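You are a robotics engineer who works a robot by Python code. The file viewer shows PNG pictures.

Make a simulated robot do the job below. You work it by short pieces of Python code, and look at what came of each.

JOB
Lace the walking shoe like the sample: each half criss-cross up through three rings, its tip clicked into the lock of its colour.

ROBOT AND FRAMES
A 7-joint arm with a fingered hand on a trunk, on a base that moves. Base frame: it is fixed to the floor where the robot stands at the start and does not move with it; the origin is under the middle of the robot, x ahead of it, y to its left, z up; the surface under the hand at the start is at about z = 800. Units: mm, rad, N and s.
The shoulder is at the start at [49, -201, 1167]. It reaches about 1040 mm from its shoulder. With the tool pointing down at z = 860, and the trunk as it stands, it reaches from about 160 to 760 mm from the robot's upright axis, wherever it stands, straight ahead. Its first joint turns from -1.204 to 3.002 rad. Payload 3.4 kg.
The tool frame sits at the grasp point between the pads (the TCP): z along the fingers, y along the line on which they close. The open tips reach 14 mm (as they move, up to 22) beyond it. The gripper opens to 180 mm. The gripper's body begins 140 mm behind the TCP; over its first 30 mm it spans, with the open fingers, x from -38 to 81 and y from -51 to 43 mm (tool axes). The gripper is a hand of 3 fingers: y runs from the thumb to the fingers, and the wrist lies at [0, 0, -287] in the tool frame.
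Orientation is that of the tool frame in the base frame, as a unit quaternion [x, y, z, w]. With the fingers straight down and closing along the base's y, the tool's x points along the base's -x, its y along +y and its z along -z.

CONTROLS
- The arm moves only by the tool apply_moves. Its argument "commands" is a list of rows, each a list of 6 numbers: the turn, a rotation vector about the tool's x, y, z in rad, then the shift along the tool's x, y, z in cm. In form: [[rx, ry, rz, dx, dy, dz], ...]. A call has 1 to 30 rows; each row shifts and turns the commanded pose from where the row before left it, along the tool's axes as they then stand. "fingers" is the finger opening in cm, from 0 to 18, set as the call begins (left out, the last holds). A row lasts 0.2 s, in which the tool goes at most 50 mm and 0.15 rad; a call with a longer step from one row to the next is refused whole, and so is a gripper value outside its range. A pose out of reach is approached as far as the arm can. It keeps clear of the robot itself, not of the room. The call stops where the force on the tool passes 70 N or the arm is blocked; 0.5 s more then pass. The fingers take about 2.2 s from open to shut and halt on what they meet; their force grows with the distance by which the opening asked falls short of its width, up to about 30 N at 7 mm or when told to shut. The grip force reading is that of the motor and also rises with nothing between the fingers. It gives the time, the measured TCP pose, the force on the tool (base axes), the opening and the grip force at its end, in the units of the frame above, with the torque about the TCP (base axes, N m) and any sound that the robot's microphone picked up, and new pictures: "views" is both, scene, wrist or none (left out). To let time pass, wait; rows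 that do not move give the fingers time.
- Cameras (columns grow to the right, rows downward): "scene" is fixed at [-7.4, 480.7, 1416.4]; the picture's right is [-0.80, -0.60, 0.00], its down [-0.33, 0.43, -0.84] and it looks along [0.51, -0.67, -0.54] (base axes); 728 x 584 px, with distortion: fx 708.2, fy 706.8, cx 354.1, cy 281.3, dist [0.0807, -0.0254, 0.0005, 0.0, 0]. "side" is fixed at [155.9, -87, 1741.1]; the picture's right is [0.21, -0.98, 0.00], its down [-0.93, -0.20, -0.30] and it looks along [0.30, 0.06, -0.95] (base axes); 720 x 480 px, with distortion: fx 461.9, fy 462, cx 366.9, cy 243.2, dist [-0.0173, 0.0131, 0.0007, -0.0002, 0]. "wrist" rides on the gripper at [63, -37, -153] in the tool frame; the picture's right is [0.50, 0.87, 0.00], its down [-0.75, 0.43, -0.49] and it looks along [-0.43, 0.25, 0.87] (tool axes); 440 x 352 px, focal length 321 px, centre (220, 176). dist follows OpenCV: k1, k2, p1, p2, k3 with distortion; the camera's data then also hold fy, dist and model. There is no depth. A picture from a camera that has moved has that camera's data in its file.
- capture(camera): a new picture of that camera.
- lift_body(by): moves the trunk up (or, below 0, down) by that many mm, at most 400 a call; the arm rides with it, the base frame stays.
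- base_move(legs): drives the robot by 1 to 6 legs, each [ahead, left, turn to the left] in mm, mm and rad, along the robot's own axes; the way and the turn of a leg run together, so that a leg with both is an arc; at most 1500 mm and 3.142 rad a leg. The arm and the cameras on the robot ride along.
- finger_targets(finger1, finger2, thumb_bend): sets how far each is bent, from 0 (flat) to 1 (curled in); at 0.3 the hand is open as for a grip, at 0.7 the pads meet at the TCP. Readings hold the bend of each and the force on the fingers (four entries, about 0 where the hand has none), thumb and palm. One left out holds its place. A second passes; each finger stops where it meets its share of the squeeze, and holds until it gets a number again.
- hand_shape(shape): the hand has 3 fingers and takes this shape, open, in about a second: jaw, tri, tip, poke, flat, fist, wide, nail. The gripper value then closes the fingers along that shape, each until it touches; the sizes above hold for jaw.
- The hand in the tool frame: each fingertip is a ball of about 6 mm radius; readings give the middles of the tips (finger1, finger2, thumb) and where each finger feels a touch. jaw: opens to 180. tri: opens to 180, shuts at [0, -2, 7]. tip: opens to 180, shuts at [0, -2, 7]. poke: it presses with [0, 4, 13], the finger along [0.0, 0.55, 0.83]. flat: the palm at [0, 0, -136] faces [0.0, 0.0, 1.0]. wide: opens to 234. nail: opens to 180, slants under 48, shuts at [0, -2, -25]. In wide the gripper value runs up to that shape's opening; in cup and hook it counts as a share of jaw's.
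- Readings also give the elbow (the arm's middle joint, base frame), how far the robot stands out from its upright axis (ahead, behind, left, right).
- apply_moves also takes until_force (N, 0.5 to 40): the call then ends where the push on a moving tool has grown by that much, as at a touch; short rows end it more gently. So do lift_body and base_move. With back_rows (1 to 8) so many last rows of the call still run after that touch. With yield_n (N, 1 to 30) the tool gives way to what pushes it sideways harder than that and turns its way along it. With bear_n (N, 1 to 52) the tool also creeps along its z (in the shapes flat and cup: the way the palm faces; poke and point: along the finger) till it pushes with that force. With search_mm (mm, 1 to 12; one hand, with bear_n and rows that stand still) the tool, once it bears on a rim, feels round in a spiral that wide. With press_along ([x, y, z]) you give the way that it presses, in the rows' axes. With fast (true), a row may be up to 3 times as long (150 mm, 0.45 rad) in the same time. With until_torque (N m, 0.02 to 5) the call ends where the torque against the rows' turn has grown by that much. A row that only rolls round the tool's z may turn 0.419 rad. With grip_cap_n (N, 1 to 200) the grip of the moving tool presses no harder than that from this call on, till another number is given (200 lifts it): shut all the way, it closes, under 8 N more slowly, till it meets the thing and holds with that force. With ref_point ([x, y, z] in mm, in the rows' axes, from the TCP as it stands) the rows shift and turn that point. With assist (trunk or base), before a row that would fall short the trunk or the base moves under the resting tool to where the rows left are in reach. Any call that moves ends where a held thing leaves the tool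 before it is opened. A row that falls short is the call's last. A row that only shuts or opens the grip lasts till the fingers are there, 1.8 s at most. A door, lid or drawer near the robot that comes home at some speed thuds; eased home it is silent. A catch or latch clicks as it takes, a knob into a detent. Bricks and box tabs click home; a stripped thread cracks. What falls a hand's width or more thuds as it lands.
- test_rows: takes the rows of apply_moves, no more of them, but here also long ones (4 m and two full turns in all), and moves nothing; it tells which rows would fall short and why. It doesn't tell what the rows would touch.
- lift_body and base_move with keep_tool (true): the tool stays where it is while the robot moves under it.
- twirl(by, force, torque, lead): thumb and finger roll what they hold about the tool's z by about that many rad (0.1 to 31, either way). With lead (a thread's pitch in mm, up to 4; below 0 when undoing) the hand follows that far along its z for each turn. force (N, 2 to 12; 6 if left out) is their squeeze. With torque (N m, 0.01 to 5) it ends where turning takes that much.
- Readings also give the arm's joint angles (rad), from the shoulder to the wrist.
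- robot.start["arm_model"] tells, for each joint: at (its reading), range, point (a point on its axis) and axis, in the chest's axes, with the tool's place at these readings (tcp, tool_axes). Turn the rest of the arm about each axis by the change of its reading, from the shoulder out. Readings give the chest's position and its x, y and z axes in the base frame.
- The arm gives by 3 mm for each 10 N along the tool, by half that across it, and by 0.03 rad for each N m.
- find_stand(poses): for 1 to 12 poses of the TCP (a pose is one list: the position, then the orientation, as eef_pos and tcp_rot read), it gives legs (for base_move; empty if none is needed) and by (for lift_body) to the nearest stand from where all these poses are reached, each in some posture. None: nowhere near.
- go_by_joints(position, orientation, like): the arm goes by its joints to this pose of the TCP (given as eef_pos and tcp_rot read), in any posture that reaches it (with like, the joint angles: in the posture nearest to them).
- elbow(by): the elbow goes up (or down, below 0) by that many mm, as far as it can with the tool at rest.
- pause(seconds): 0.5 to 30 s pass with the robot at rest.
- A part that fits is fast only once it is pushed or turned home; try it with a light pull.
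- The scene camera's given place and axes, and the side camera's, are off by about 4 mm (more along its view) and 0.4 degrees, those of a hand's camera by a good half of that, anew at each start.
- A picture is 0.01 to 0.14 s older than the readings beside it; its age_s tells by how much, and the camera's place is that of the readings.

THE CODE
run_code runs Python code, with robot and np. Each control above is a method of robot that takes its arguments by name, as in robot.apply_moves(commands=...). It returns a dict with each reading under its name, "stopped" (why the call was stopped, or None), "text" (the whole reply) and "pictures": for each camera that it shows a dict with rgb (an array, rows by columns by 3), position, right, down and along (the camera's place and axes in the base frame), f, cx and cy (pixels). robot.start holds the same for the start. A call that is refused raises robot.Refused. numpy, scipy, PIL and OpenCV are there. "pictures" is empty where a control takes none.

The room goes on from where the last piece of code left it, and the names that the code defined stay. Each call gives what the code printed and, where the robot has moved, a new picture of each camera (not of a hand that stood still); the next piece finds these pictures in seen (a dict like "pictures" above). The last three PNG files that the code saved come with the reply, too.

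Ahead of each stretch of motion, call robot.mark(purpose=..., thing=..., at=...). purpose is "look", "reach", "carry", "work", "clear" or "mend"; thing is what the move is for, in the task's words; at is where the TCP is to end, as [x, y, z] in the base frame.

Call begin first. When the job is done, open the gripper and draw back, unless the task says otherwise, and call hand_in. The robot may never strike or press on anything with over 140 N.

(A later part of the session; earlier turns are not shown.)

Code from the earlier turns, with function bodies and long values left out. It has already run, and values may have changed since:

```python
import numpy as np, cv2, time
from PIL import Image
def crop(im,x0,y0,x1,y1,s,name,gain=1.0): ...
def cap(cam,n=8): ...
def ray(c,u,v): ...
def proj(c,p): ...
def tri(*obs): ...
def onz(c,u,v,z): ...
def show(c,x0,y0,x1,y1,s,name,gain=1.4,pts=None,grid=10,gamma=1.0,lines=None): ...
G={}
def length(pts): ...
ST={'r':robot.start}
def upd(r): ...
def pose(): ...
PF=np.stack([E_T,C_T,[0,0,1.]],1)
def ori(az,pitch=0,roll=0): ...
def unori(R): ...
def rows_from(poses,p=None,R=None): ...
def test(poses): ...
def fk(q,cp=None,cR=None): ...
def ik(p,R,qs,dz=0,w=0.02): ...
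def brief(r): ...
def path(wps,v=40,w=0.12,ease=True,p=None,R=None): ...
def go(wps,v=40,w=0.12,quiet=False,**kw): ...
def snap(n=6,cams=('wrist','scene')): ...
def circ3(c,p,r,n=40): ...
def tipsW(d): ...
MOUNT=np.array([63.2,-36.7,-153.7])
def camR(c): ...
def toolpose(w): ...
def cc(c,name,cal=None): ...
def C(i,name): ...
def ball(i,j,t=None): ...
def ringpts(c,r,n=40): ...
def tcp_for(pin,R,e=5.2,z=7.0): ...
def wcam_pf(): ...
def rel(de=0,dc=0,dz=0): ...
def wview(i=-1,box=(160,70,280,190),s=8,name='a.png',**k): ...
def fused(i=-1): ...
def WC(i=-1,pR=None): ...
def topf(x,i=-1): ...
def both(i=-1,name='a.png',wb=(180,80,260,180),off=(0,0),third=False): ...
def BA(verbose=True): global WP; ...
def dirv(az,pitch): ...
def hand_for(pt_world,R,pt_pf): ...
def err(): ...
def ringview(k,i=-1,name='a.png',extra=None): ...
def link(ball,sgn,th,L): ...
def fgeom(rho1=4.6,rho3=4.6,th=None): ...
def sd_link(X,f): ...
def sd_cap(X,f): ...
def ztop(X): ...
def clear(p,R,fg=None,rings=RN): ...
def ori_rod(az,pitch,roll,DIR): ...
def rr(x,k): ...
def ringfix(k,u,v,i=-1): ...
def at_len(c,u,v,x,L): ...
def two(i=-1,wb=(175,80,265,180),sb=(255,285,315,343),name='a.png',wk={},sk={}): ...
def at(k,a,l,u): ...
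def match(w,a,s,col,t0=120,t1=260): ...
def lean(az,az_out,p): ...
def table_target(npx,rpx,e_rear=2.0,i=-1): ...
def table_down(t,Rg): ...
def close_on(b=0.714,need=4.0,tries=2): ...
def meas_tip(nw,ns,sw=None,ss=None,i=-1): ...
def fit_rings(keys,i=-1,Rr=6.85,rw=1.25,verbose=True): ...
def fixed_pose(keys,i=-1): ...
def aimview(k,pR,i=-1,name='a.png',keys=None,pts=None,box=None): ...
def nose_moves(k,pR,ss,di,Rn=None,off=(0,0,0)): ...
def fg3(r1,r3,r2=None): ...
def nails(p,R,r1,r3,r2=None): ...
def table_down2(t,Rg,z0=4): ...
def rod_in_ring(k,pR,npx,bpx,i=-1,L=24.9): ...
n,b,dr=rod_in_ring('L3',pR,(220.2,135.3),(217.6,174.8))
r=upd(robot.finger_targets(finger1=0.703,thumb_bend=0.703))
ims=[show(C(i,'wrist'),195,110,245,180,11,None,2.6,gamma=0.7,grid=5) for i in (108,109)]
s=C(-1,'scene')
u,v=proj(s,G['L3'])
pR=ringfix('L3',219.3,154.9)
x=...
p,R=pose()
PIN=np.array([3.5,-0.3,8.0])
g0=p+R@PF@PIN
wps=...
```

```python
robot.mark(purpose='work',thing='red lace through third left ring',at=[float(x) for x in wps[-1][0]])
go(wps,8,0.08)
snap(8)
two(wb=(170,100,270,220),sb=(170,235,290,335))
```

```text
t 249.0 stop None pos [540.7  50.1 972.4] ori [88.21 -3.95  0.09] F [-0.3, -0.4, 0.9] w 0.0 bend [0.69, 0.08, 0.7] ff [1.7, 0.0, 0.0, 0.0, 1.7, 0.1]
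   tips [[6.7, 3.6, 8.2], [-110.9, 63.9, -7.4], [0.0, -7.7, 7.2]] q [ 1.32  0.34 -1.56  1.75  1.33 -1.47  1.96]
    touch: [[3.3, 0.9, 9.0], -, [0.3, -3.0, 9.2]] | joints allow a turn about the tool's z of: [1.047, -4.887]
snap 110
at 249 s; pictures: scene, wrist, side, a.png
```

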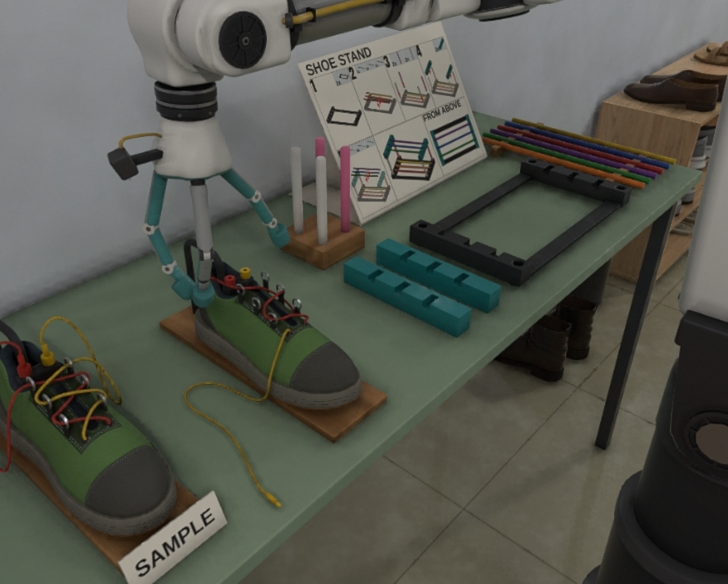

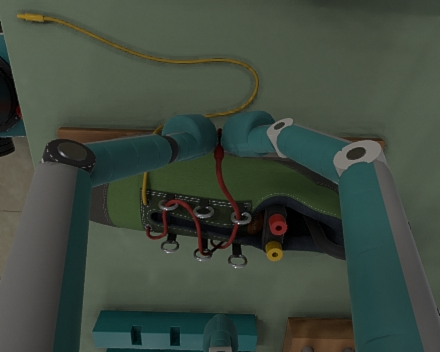

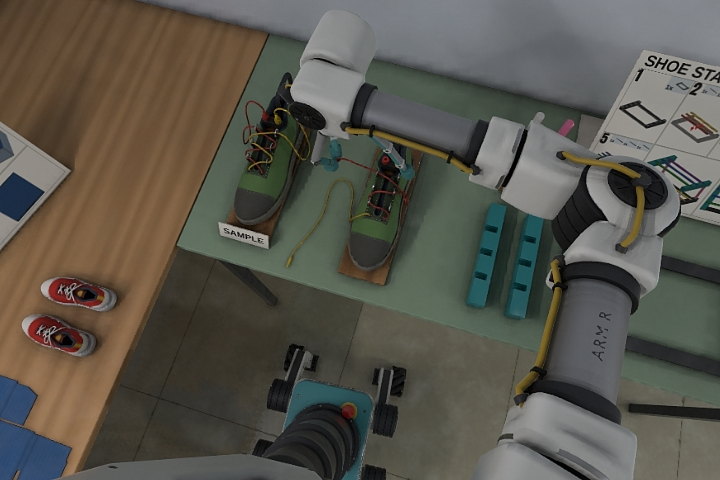

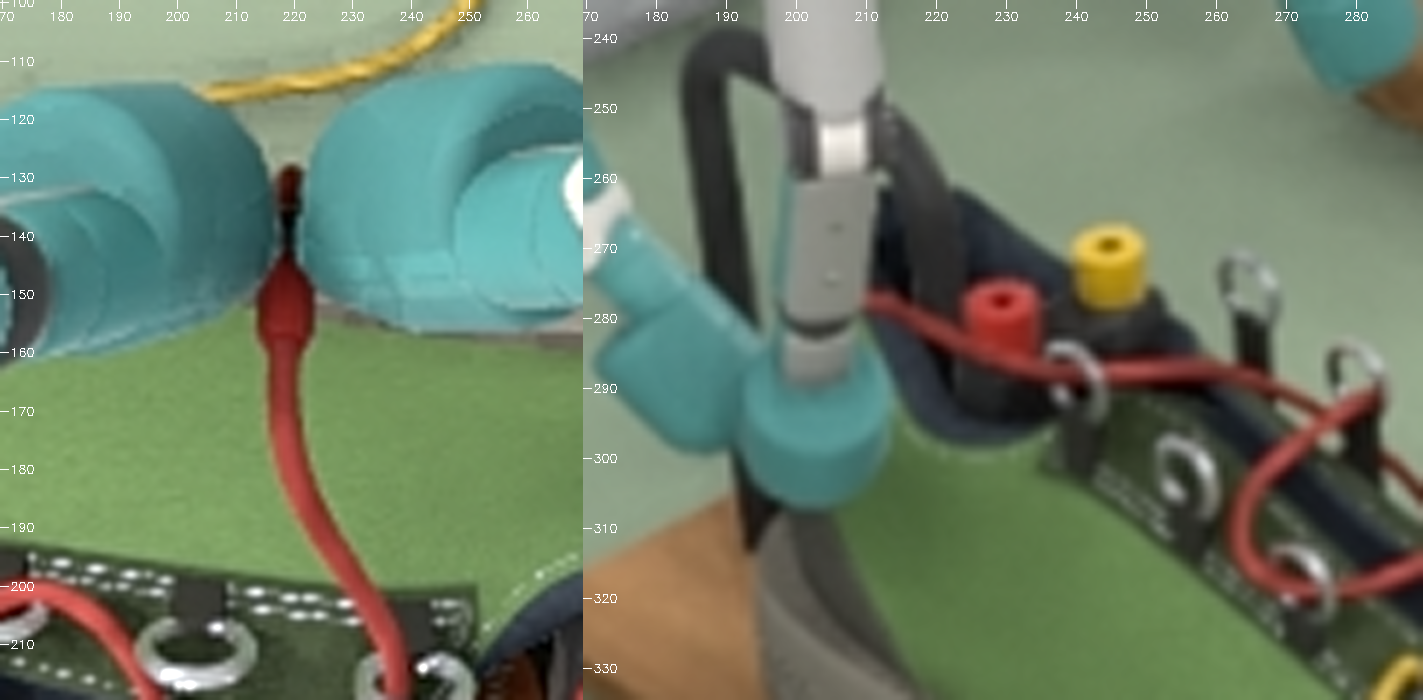

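```python
p,R=pose();g0=p+R@PF@PIN
tp=hand_for(g0,ori(55,-4,0),PIN)
robot.mark(purpose='mend',thing='grip on the red tip',at=[float(x) for x in tp[0]])
def fb(r): print(r['clock'],r['stopped'],r['bend'],r['finger forces'],np.round(np.array(r['fingertips'])@PF,1).tolist(),[None if t is None else np.round(np.array(t)@PF,1).tolist() for t in (r.get('touch') or [])])
r=upd(robot.finger_targets(finger1=0.696,thumb_bend=0.699,finger2=0.70));fb(r)
r=go([tp],20,0.14,quiet=True);fb(r)
for k in range(8):
    if r['finger forces'][1]>0.4 or r['bend'][1]>0.68: break
    r=upd(robot.pause(seconds=0.5));fb(r)
snap(6)
two(wb=(170,100,270,220),sb=(150,235,270,335))
```

```text
250.3 None [0.69, 0.21, 0.69] [0.0, 0.0, 0.1, 0.0, 0.0, 0.1] [[5.1, 7.2, 6.2], [-111.0, 0.1, 1.4], [5.1, -7.4, 6.9]] []
252.2 None [0.69, 0.35, 0.69] [0.1, 0.0, 0.1, 0.0, 0.1, 0.0] [[5.1, 7.2, 6.2], [-83.6, -0.4, 10.2], [5.1, -7.4, 6.9]] []
252.7 None [0.69, 0.38, 0.69] [0.0, 0.1, 0.0, 0.0, 0.1, 0.0] [[5.1, 7.2, 6.2], [-77.0, -0.0, 11.5], [5.1, -7.4, 6.9]] []
253.2 None [0.69, 0.41, 0.69] [0.0, 0.0, 0.0, 0.0, 0.0, 0.0] [[5.1, 7.2, 6.2], [-70.8, -0.5, 12.8], [5.1, -7.4, 6.9]] []
253.7 None [0.69, 0.45, 0.69] [0.0, 0.0, 0.1, 0.1, 0.0, 0.1] [[5.1, 7.2, 6.2], [-61.9, 0.0, 13.7], [5.1, -7.4, 6.9]] []
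254.2 None [0.69, 0.47, 0.69] [0.0, 0.0, 0.0, 0.1, 0.1, 0.1] [[5.1, 7.2, 6.2], [-56.7, 0.5, 13.9], [5.1, -7.4, 6.9]] []
254.7 None [0.69, 0.5, 0.69] [0.0, 0.0, 0.1, 0.1, 0.0, 0.0] [[5.1, 7.2, 6.2], [-48.2, -0.1, 13.5], [5.1, -7.4, 6.9]] []
255.2 None [0.69, 0.54, 0.69] [0.0, 0.0, 0.1, 0.1, 0.0, 0.0] [[5.1, 7.2, 6.2], [-41.7, 0.3, 13.7], [5.1, -7.4, 6.9]] []
255.7 None [0.69, 0.56, 0.69] [0.0, 0.0, 0.0, 0.0, 0.0, 0.1] [[5.1, 7.2, 6.2], [-34.8, 0.8, 13.0], [5.1, -7.4, 6.9]] []
256.2 None [0.69, 0.6, 0.69] [0.0, 0.0, 0.1, 0.0, 0.0, 0.0] [[5.1, 7.2, 6.2], [-27.6, 0.1, 11.6], [5.1, -7.4, 6.9]] []
snap 111
at 256 s; pictures: scene, wrist, side, a.png
```

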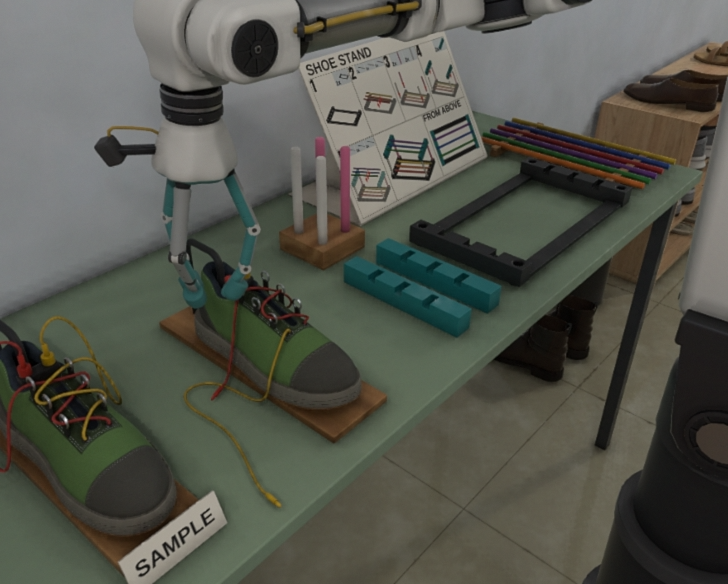

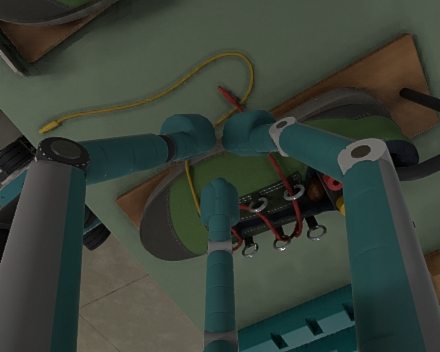

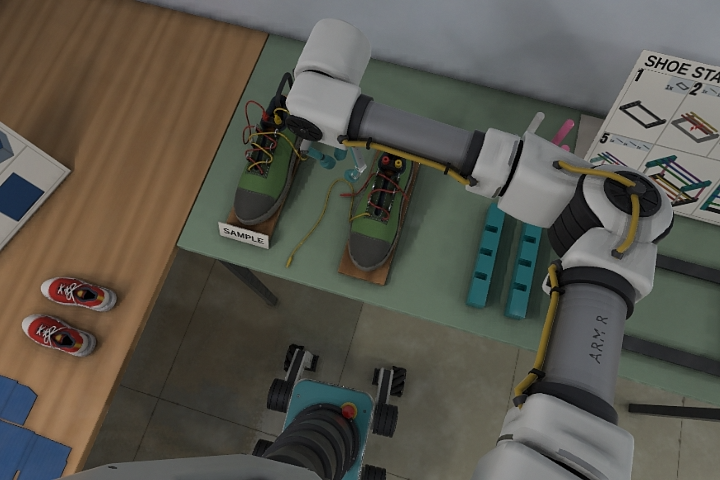

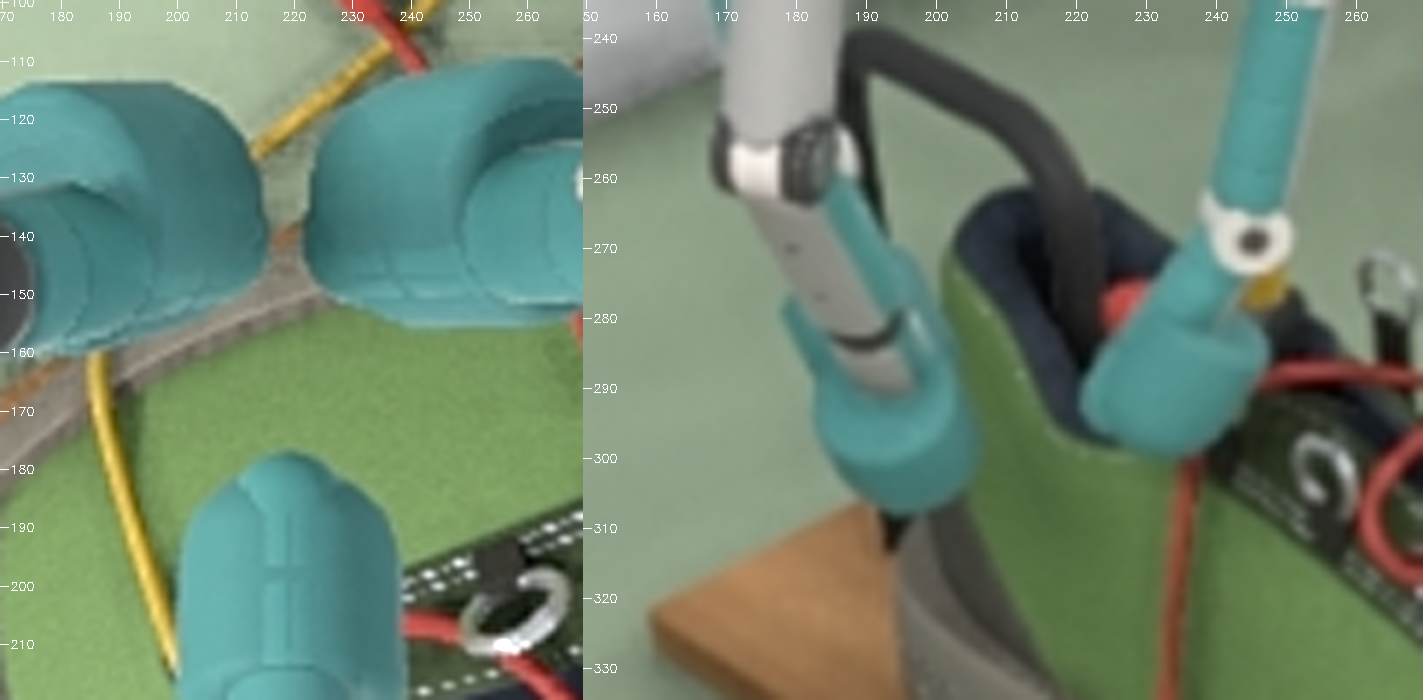

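```python
print(ST['r']['text'])
show(C(-1,'wrist'),150,30,360,270,4,'a.png',2.0,gamma=.85,grid=20);
show(C(-1,'scene'),160,250,380,440,5,'b.png',1.7,gamma=.9,grid=20);
print(robot.start['text'][:3000])
```

```text
clock: 256.2
eef_pos: [539.5, 50.1, 973.0]
tcp_rot: [0.975, 0.218, 0.026, -0.023]
force: [-0.4, -0.9, -0.2]
mean force: [-0.16, 0.21, 0.53]
ft_torque: [0.0, -0.03, 0.02]
grip_width: 0.5
gripper_force: 0.0
shape: fingers
bend: [0.69, 0.6, 0.69]
finger forces: [0.0, 0.0, 0.1, 0.0, 0.0, 0.0]
fingertips: [[8.0, 3.7, 6.2], [-23.9, 13.9, 11.6], [0.7, -8.9, 6.9]]
joint angles: [1.286, 0.346, -1.531, 1.787, 1.257, -1.511, 2.567]
elbow: [376.9, -300.9, 1269.8]
trunk travel left (down, up): [-477.0, 65.0]
robot x, y, heading: [-0.8, -0.8, -0.0]
stands out: [599.0, 256.0, 239.0, 364.0]
chest position: [5.0, -3.6, 1371.8]
chest axes: [[1.0, 0.0, -0.0054], [0.0, 1.0, 0.0025], [0.0054, -0.0025, 1.0]]
clock: 0.0
eef_pos: [601.0, 69.4, 1152.6]
tcp_rot: [0.0, 1.0, 0.001, -0.001]
force: [-0.9, -0.2, -0.7]
ft_torque: [-0.01, -0.01, -0.04]
grip_width: 179.6
gripper_force: 0.1
shape: jaw
bend: [0.3, 0.3, 0.3]
finger forces: [0.0, 0.0, 0.0, 0.0, 0.0, 0.0]
fingertips: [[83.5, 48.0, 6.7], [-83.2, 48.0, 6.9], [0.3, -96.4, 7.2]]
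joint angles: [1.946, 0.099, -1.208, 1.307, 1.756, -2.011, -0.271]
elbow: [416.8, -211.2, 1284.2]
trunk travel left (down, up): [-275.0, 267.0]
robot x, y, heading: [-0.8, -0.8, -0.0]
stands out: [693.0, 256.0, 239.0, 291.0]
chest position: [33.5, -1.5, 1169.3]
chest axes: [[0.995, 0.0002, -0.0998], [0.0, 1.0, 0.0018], [0.0998, -0.0018, 0.995]]
at 256 s; pictures: a.png, b.png
```

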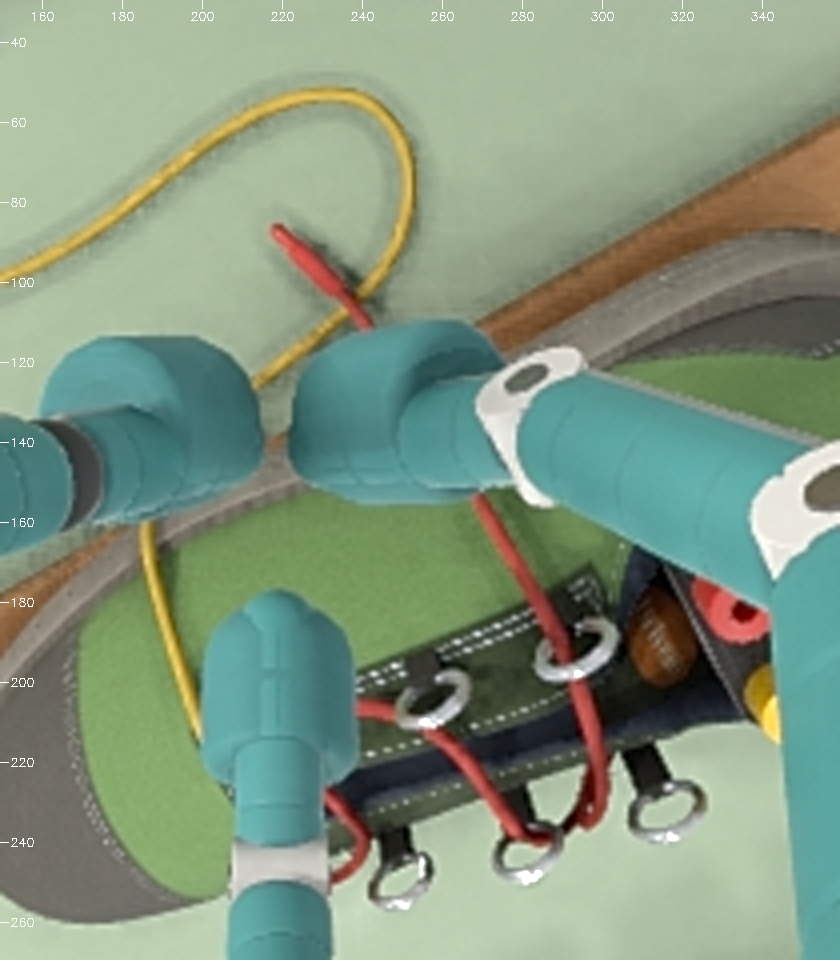

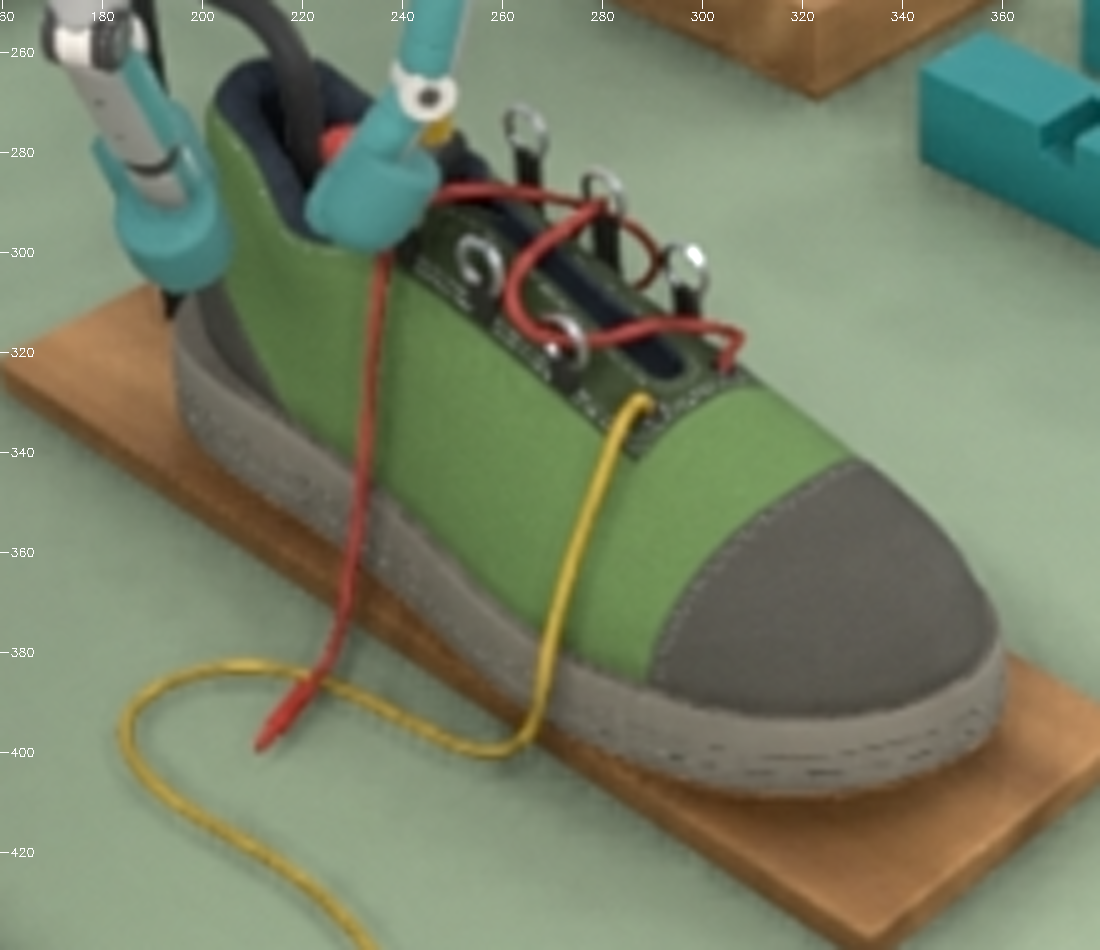

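```python
snap(16)
two(wb=(205,75,255,125),sb=(200,372,236,408))
sd=cc(cap('side',12),'side');u,v=proj(sd,np.array([545,60,803]));print(u,v)
show(sd,u-30,v-25,u+30,v+25,14,'b.png',1.9,gamma=.8);
```

```text
snap 112
338.3656280061213 193.2280726822628
at 256 s; pictures: a.png, b.png
```

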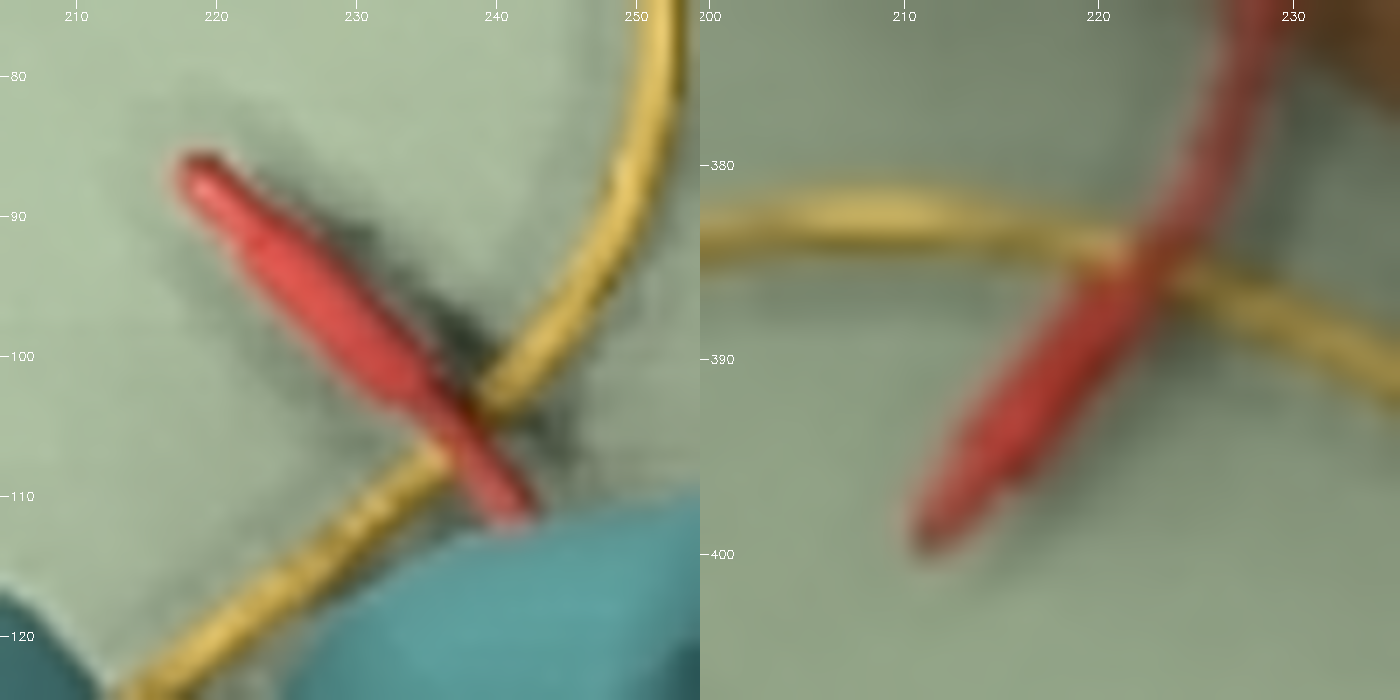

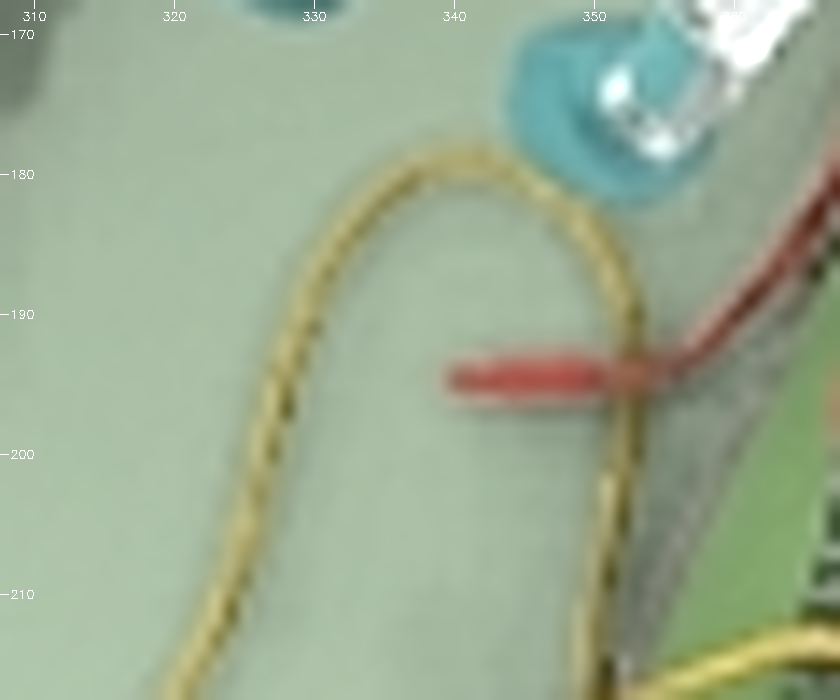

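```python
w=WC(-1);s=C(-1,'scene')
print(proj(w,G['L3']),proj(w,G['L2']),proj(w,G['R3']))
n,e=tri((w,217.8,86.2),(s,211.0,399.6),(sd,339.5,194.7));print(n,e)
b,e=tri((w,234.3,102.6),(s,221.2,386.6),(sd,350.8,194.4));print(b,e,np.linalg.norm(n-b))
dr=(n-b)/np.linalg.norm(n-b);print(dr,np.degrees(np.arctan2(dr[1],dr[0])),np.degrees(np.arcsin(dr[2])))
for px in ((237.2,105.2),(245,98),(228,113)): print('yellow',onz(w,*px,802))
for px in ((258,128),(275,116),(300,100)): print('board',onz(w,*px,808))
im=show(C(-1,'scene'),140,290,280,420,7,'a.png',1.7,gamma=.9,grid=10)
print(onz(s,160,326,800),onz(s,160,321,808), onz(s,230,374,800),onz(s,230,368,808))
```

```text
[292.26 191.94] [256.62 204.33] [315.37 231.95]
[541.57  56.39 802.06] [0.7, 0.7, 1.0]
[546.68  32.99 804.37] [0.8, 0.6, 0.9] 24.0617115876012
[-0.21  0.97 -0.1 ] 102.30720660939186 -5.506441531664272
yellow [546.61  28.56 802.  ]
yellow [557.24  30.14 802.  ]
yellow [534.23  27.26 802.  ]
board [551.75  -2.48 808.  ]
board [572.86  -1.66 808.  ]
board [601.9   -1.94 808.  ]
[717.31  -7.81 800.  ] [717.49  -9.38 808.  ] [559.57   5.97 800.  ] [561.03   3.59 808.  ]
at 256 s; pictures: a.png
```

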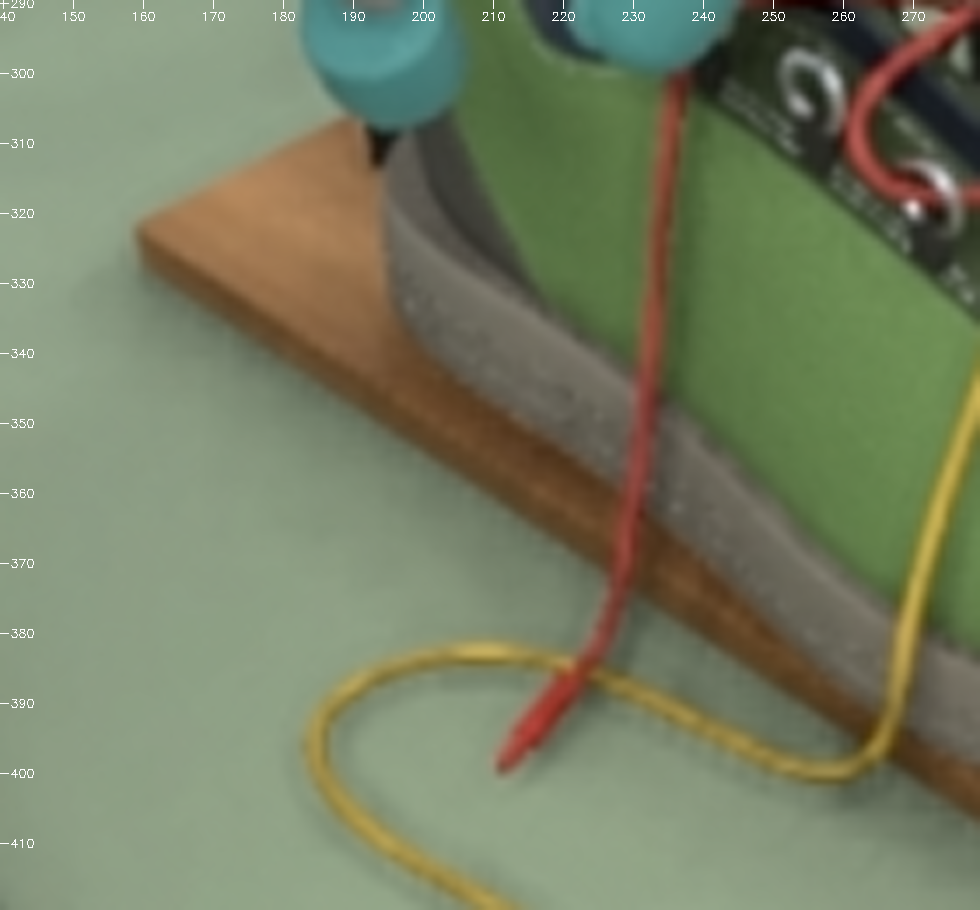

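```python
NR=np.array([-13.2,0,18.6])
for az in (70,85,100):
    Rl=ori(az,-70);tp=hand_for(G['lockR']+[0,0,-9],Rl,NR)
    print(az,'tcp',tp[0].round(0),'wrist',(tp[0]+Rl@[0,0,-287]).round(0),'f2',(tp[0]+Rl@np.array([-110.9,63.9,-7.4])).round(0),'cam',(tp[0]+Rl@MOUNT).round(0))
    for sg in (1,-1):
        print('   joints',[(tp[0]+Rl@PF@np.array([r*.5,sg*r*.866,z])).round(0).tolist() for r,z in ((25,-3),(42,-17),(60,-63))])
    print('  ',clear(*tp,fg=fg3(4.4,4.4),rings=['L3','R3','lockR','lockY']))
    test([hand_for([560,60,1000],ori(az,-30),NR),hand_for(G['lockR']+[0,0,30],Rl,NR),tp])
s=C(-1,'scene')
for px in ((296,148),(321,157),(320,140),(346,148)):
    print(px,[onz(s,*px,z).round(0).tolist() for z in (930,960)])
```

```text
70 tcp [580. -44. 934.] wrist [ 488. -298. 1032.] f2 [563. -92. 816.] cam [ 539. -156. 1055.]
   joints [[601.0, -50.0, 946.0], [612.0, -65.0, 959.0], [612.0, -108.0, 983.0]]
   joints [[561.0, -35.0, 946.0], [543.0, -40.0, 959.0], [515.0, -72.0, 983.0]]
   {'L3': (15.9, 7.3), 'R3': (20.3, 20.6), 'lockR': (3.3, 1.6), 'lockY': (9.6, 8.0), 'top': (20.4, 15.8)}
every row is in reach
fingertips at the last pose, as now bent (base frame): [[590.0, -38.0, 937.0], [581.0, -42.0, 904.0], [576.0, -33.0, 936.0]]
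85 tcp [584. -45. 934.] wrist [ 560. -313. 1032.] f2 [579. -95. 816.] cam [ 573. -164. 1055.]
   joints [[605.0, -45.0, 946.0], [619.0, -57.0, 959.0], [631.0, -98.0, 983.0]]
   joints [[562.0, -41.0, 946.0], [547.0, -50.0, 959.0], [528.0, -89.0, 983.0]]
   {'L3': (18.3, 9.1), 'R3': (17.4, 17.8), 'lockR': (3.3, 1.6), 'lockY': (10.6, 9.8), 'top': (21.1, 15.6)}
every row is in reach
fingertips at the last pose, as now bent (base frame): [[592.0, -37.0, 937.0], [584.0, -42.0, 904.0], [577.0, -35.0, 936.0]]
100 tcp [587. -45. 934.] wrist [ 634. -310. 1032.] f2 [596. -95. 816.] cam [ 608. -162. 1055.]
   joints [[608.0, -39.0, 946.0], [624.0, -47.0, 959.0], [647.0, -84.0, 983.0]]
   joints [[566.0, -47.0, 946.0], [553.0, -60.0, 959.0], [544.0, -102.0, 983.0]]
   {'L3': (20.0, 11.0), 'R3': (17.6, 16.3), 'lockR': (3.3, 1.6), 'lockY': (9.7, 8.0), 'top': (22.0, 15.8)}
every row is in reach
fingertips at the last pose, as now bent (base frame): [[593.0, -35.0, 937.0], [587.0, -42.0, 904.0], [578.0, -37.0, 936.0]]
(296, 148) [[794.0, -401.0, 930.0], [745.0, -346.0, 960.0]]
(321, 157) [[733.0, -397.0, 930.0], [688.0, -343.0, 960.0]]
(320, 140) [[785.0, -456.0, 930.0], [736.0, -398.0, 960.0]]
(346, 148) [[724.0, -456.0, 930.0], [679.0, -398.0, 960.0]]
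at 256 s; pictures: scene, wrist, side
```

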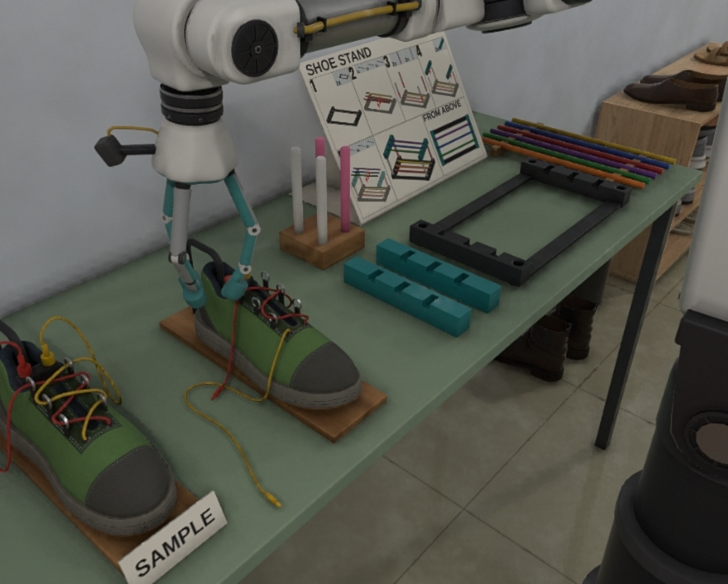

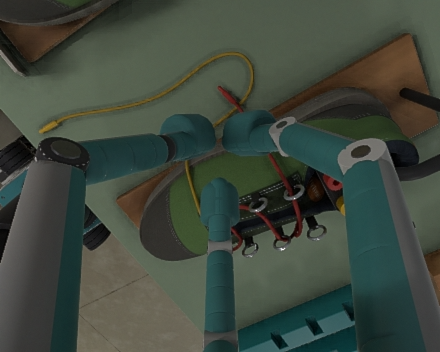

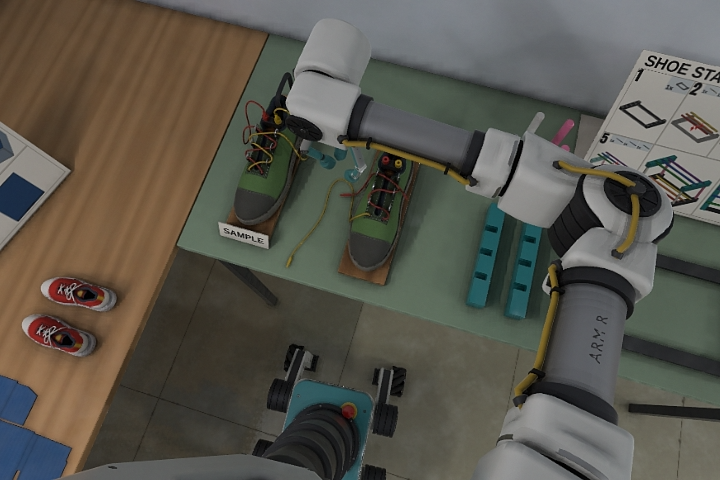

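```python
sd=cc(cap('side',12),'side');s=C(-1,'scene')
def grid(c,z,xs,ys):
    L=[proj(c,np.array([[x,y,z] for y in np.linspace(ys[0],ys[-1],10)])) for x in xs]+[proj(c,np.array([[x,y,z] for x in np.linspace(xs[0],xs[-1],10)])) for y in ys]
    return L
show(sd,225,90,425,290,5,'a.png',1.7,gamma=.8,grid=20,lines=grid(sd,806,[480,540,600],[0,50,100,150]));
show(s,0,280,330,584,3.3,'b.png',1.7,gamma=.8,grid=20,lines=grid(s,806,[480,540,600],[0,50,100,150]));
```

```text
at 256 s; pictures: a.png, b.png
```

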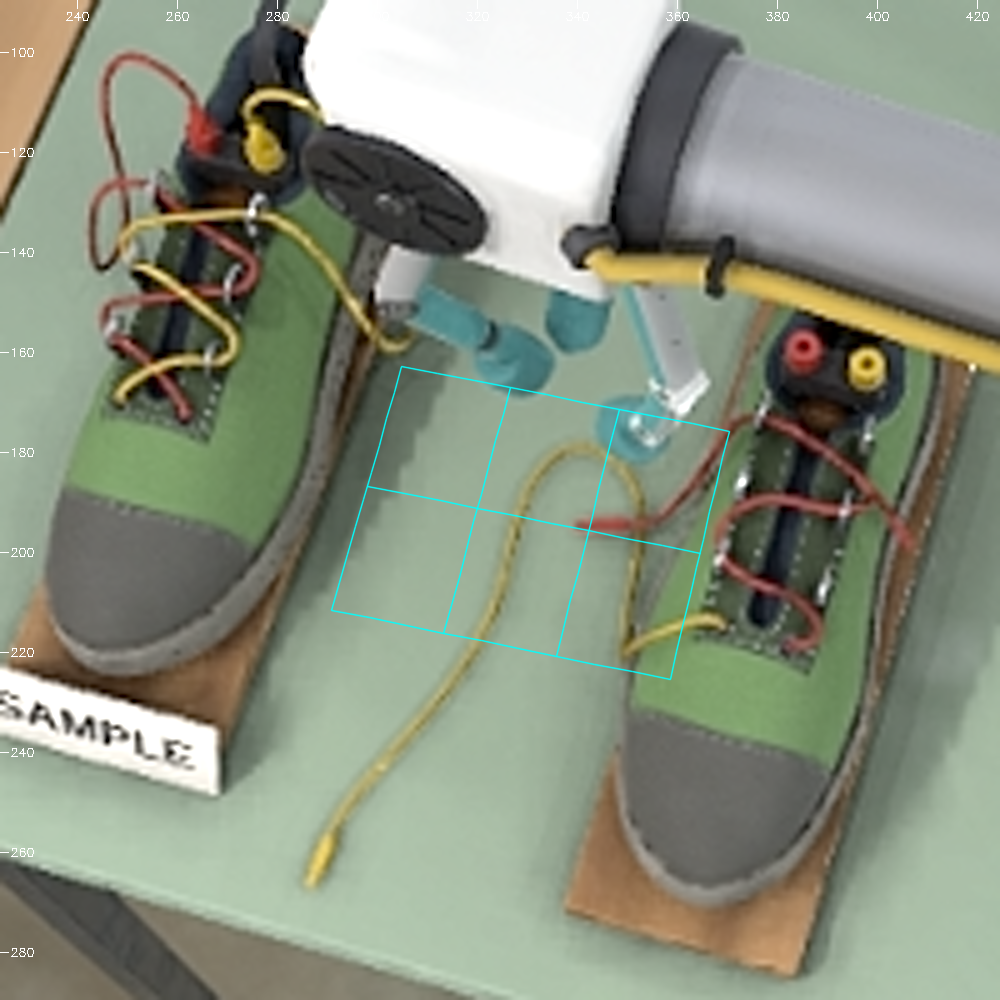

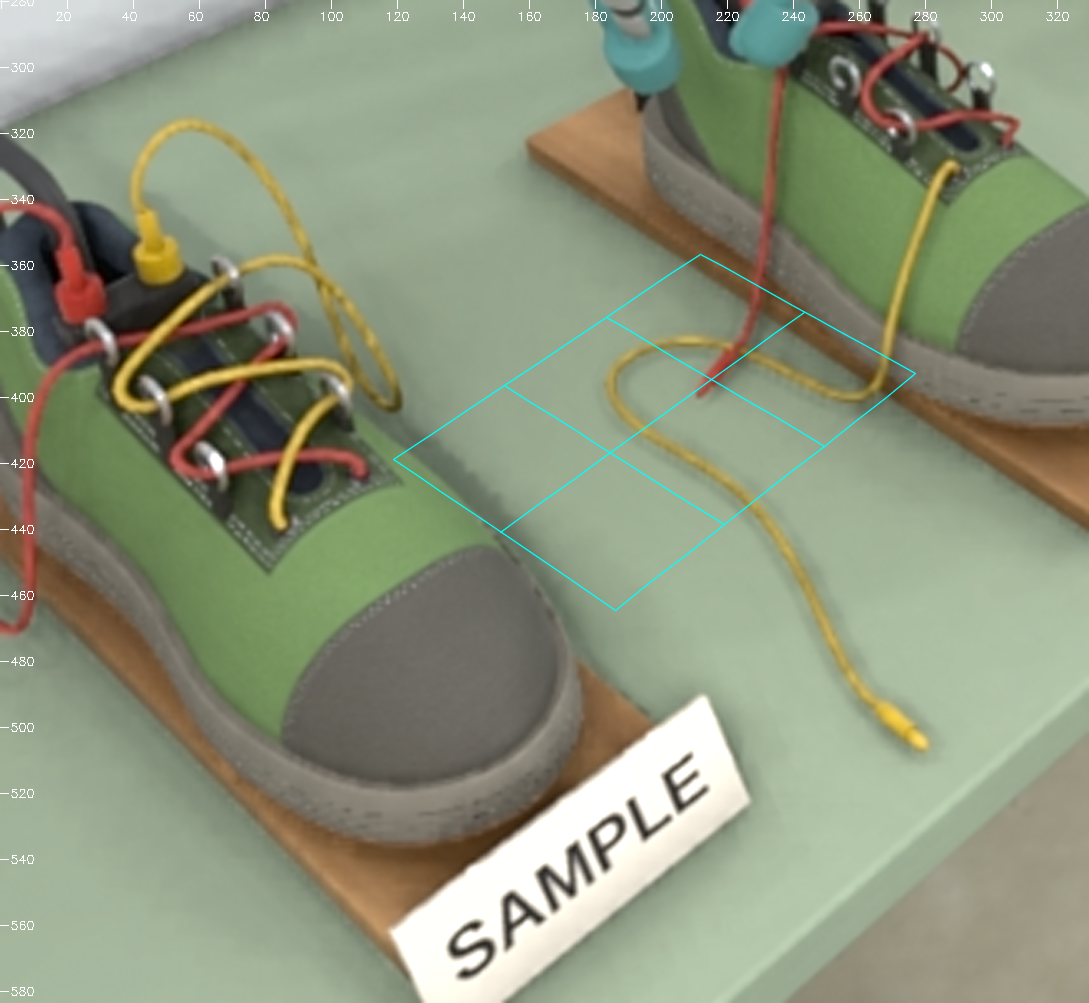

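```python
n=np.array([541.6,56.6,802.3]);b=np.array([546.8,32.6,804.8]);dr=(n-b)/np.linalg.norm(n-b)
Rg=ori(269);E0=err();print(E0)
pin=b+dr*7.7   # first contact of the balls, 7.7 mm from the rear end
tg=hand_for(pin,Rg,(4.3,0.25,0))[0];tg[2]=815.2;print(tg)
p,R=pose()
wps=[(np.array([541,48,970.]),ori(130,-2)),(np.array([543,46,962.]),ori(205,0)),(np.array([545,45,940.]),ori(264,0)),(tg-E0+[0,2,36],Rg)]
robot.mark(purpose='mend',thing='red tip on the table',at=[float(x) for x in tg])
r=upd(robot.finger_targets(finger1=0.665,thumb_bend=0.665,finger2=0.27))
go(wps,25,0.145,grip_cap_n=12)
snap(8)
show(WC(-1),120,60,320,220,5,'a.png',2.0,gamma=.85,grid=20,pts=proj(WC(-1),np.array([n,b])));
show(C(-1,'scene'),150,260,330,440,5,'b.png',1.7,gamma=.9,grid=20);
```

```text
[-0.31  0.2   0.02]
[545.5   44.38 815.2 ]
t 264.2 stop None pos [547.6  45.7 850.4] ori [268.98  -0.12  -0.2 ] F [0.8, 0.0, -0.5] w 11.0 bend [0.66, 0.27, 0.66] ff [0.0, 0.0, 0.0, 0.1, 0.0, 0.0]
   tips [[13.8, 8.3, 7.1], [-87.7, 49.8, 4.7], [-0.6, -14.9, 7.4]] q [ 1.31  0.23 -1.85  1.54  1.31 -1.24 -1.21]
    joints allow a turn about the tool's z of: [5.061, -1.745]
snap 113
at 264 s; pictures: scene, wrist, side, a.png, b.png
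```

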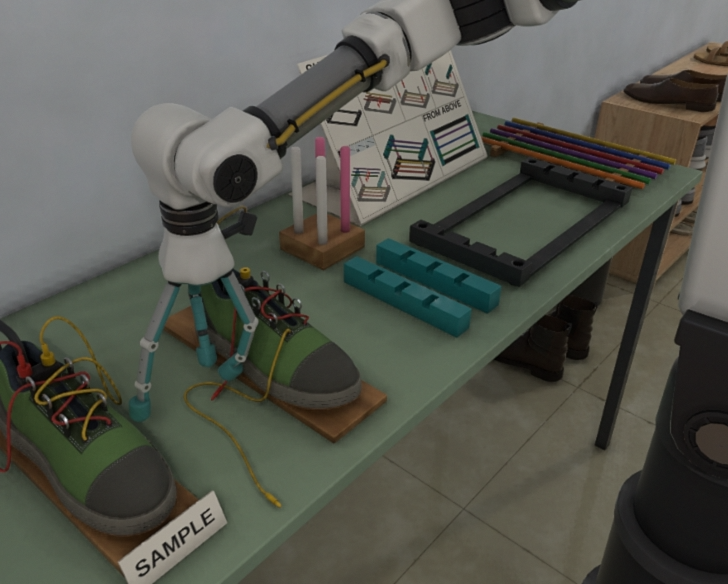

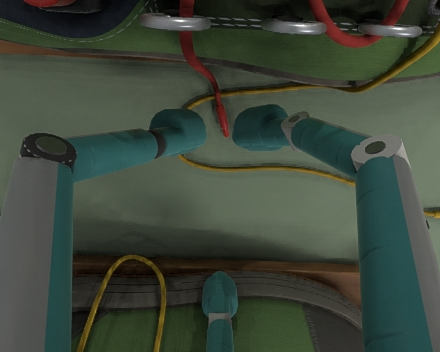

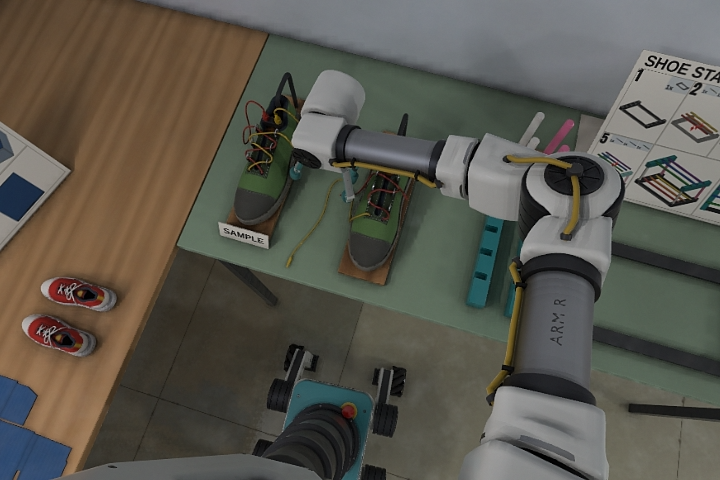

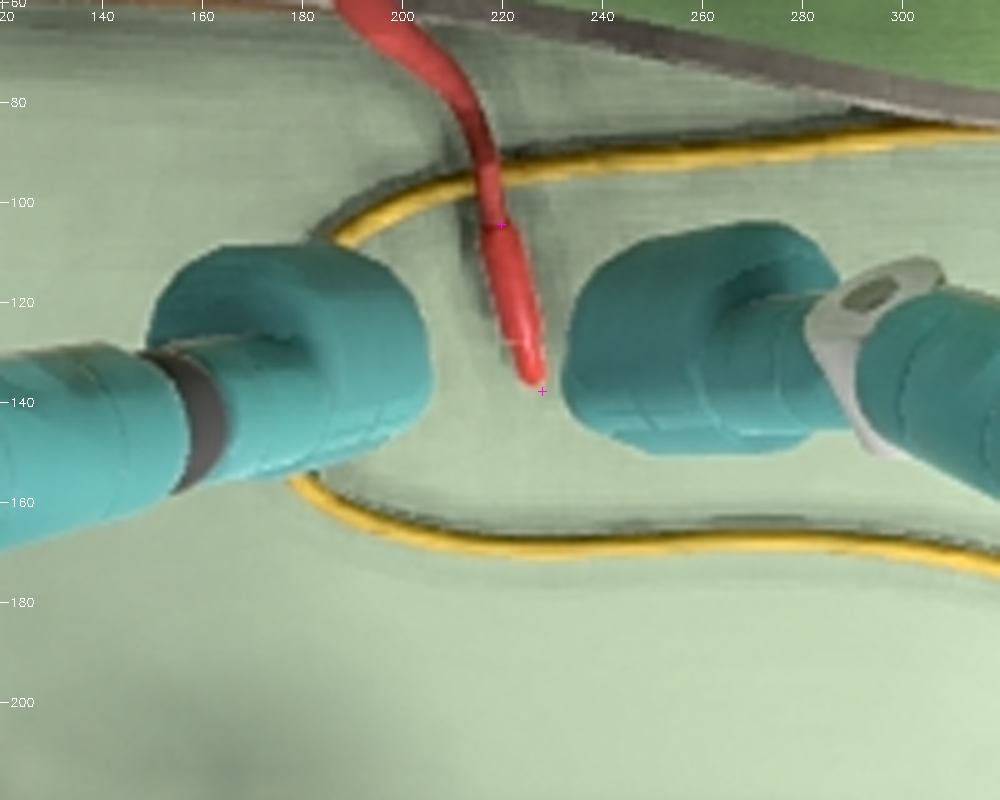

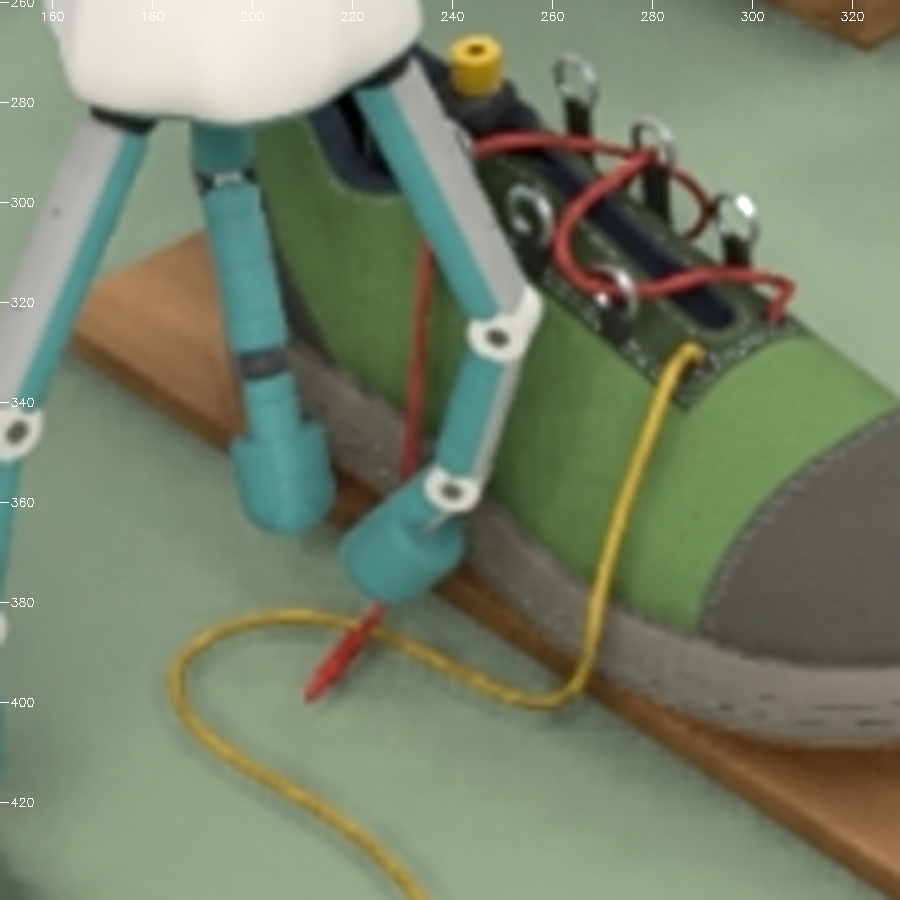

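```python
w=WC(-1);s=C(-1,'scene')
n=onz(w,226.8,136.6,802.3);b=onz(w,219.0,104.2,805.0);print(n,b,np.linalg.norm(n-b))
print(tri((w,219.0,104.2),(s,221.2,386.6)),tri((w,226.8,136.6),(s,211.0,399.6)))
dr=(n-b)/np.linalg.norm(n-b)
for px in ((240,68),(280,79),(300,83),(320,85),(150,59)): print('sole',onz(w,*px,825).round(1))
for px in ((205,97.5),(217,94),(232,92)): print('yellow',onz(w,*px,802).round(1))
Rg=ori(270);pin=b+dr*7.7
tg=hand_for(pin,Rg,(4.3,0.25,0))[0];tg[2]=815.2;print(tg,err())
for sg in (1,-1):
    print([(tg+Rg@PF@np.array([r*.5,sg*r*.866,z])).round(0).tolist() for r,z in ((15,7),(33,-4),(51,-15),(65,-62))], (tg+Rg@PF@np.array([11.3,sg*10.6,15])).round(1))
```

```text
[542.47  55.69 802.3 ] [547.28  32.34 805.  ] 23.991607218560475
(array([547.34,  32.9 , 803.31]), [0.1, 0.1]) (array([542.21,  56.12, 800.7 ]), [0.3, 0.3])
sole [535.3   6.5 825. ]
sole [513.2  12.8 825. ]
sole [501.9  15.3 825. ]
sole [490.7  16.6 825. ]
sole [583.6   0.9 825. ]
yellow [556.2  28.7 802. ]
yellow [548.4  26.6 802. ]
yellow [538.9  25.5 802. ]
[545.98  44.13 815.2 ] [-0.02 -0.01  0.03]
[[533.0, 37.0, 808.0], [517.0, 28.0, 819.0], [502.0, 19.0, 830.0], [490.0, 12.0, 877.0]] [535.4  32.8 800.2]
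[[559.0, 37.0, 808.0], [575.0, 28.0, 819.0], [590.0, 19.0, 830.0], [602.0, 12.0, 877.0]] [556.6  32.8 800.2]
at 264 s; pictures: none, as the robot has not moved
```

```python
Rg=ori(264);tg=hand_for(pin,Rg,(4.3,0.25,0))[0];tg[2]=815.2;print(tg)
poses=path([(tg+[0,1.0,14],Rg),(tg+[0,0,5],Rg)],8,0.05)+[(tg+[0,0,z],Rg) for z in (3,1.8,0.9,0.2,-0.5,-1.2)]
r=upd(robot.apply_moves(commands=rows_from(poses),until_force=1.8));brief(r)
snap(8)
p,R=fused();w=WC(-1)
print('n',topf(n),'b',topf(b))
two(wb=(175,100,265,190),sb=(190,355,250,415),wk=dict(pts=proj(w,np.array([n,b,p+R@PF@np.array([4.3,0.25,11])]))))
```

```text
[546.43  44.08 815.2 ]
t 267.1 stop None pos [544.9  45.3 815.9] ori [264.15  -0.23   0.28] F [0.3, 0.1, 0.4] w 11.0 bend [0.66, 0.27, 0.66] ff [0.0, 0.0, 0.0, 0.0, 0.0, 0.0]
   tips [[13.8, 8.3, 7.1], [-87.7, 49.8, 4.7], [-0.6, -14.9, 7.4]] q [ 1.25  0.21 -1.86  1.48  1.26 -1.2  -1.14]
    joints allow a turn about the tool's z of: [5.061, -1.92]
snap 114
n [-10.56   3.61  13.05] b [12.19 -3.55 10.47]
at 267 s; pictures: scene, wrist, side, a.png
```

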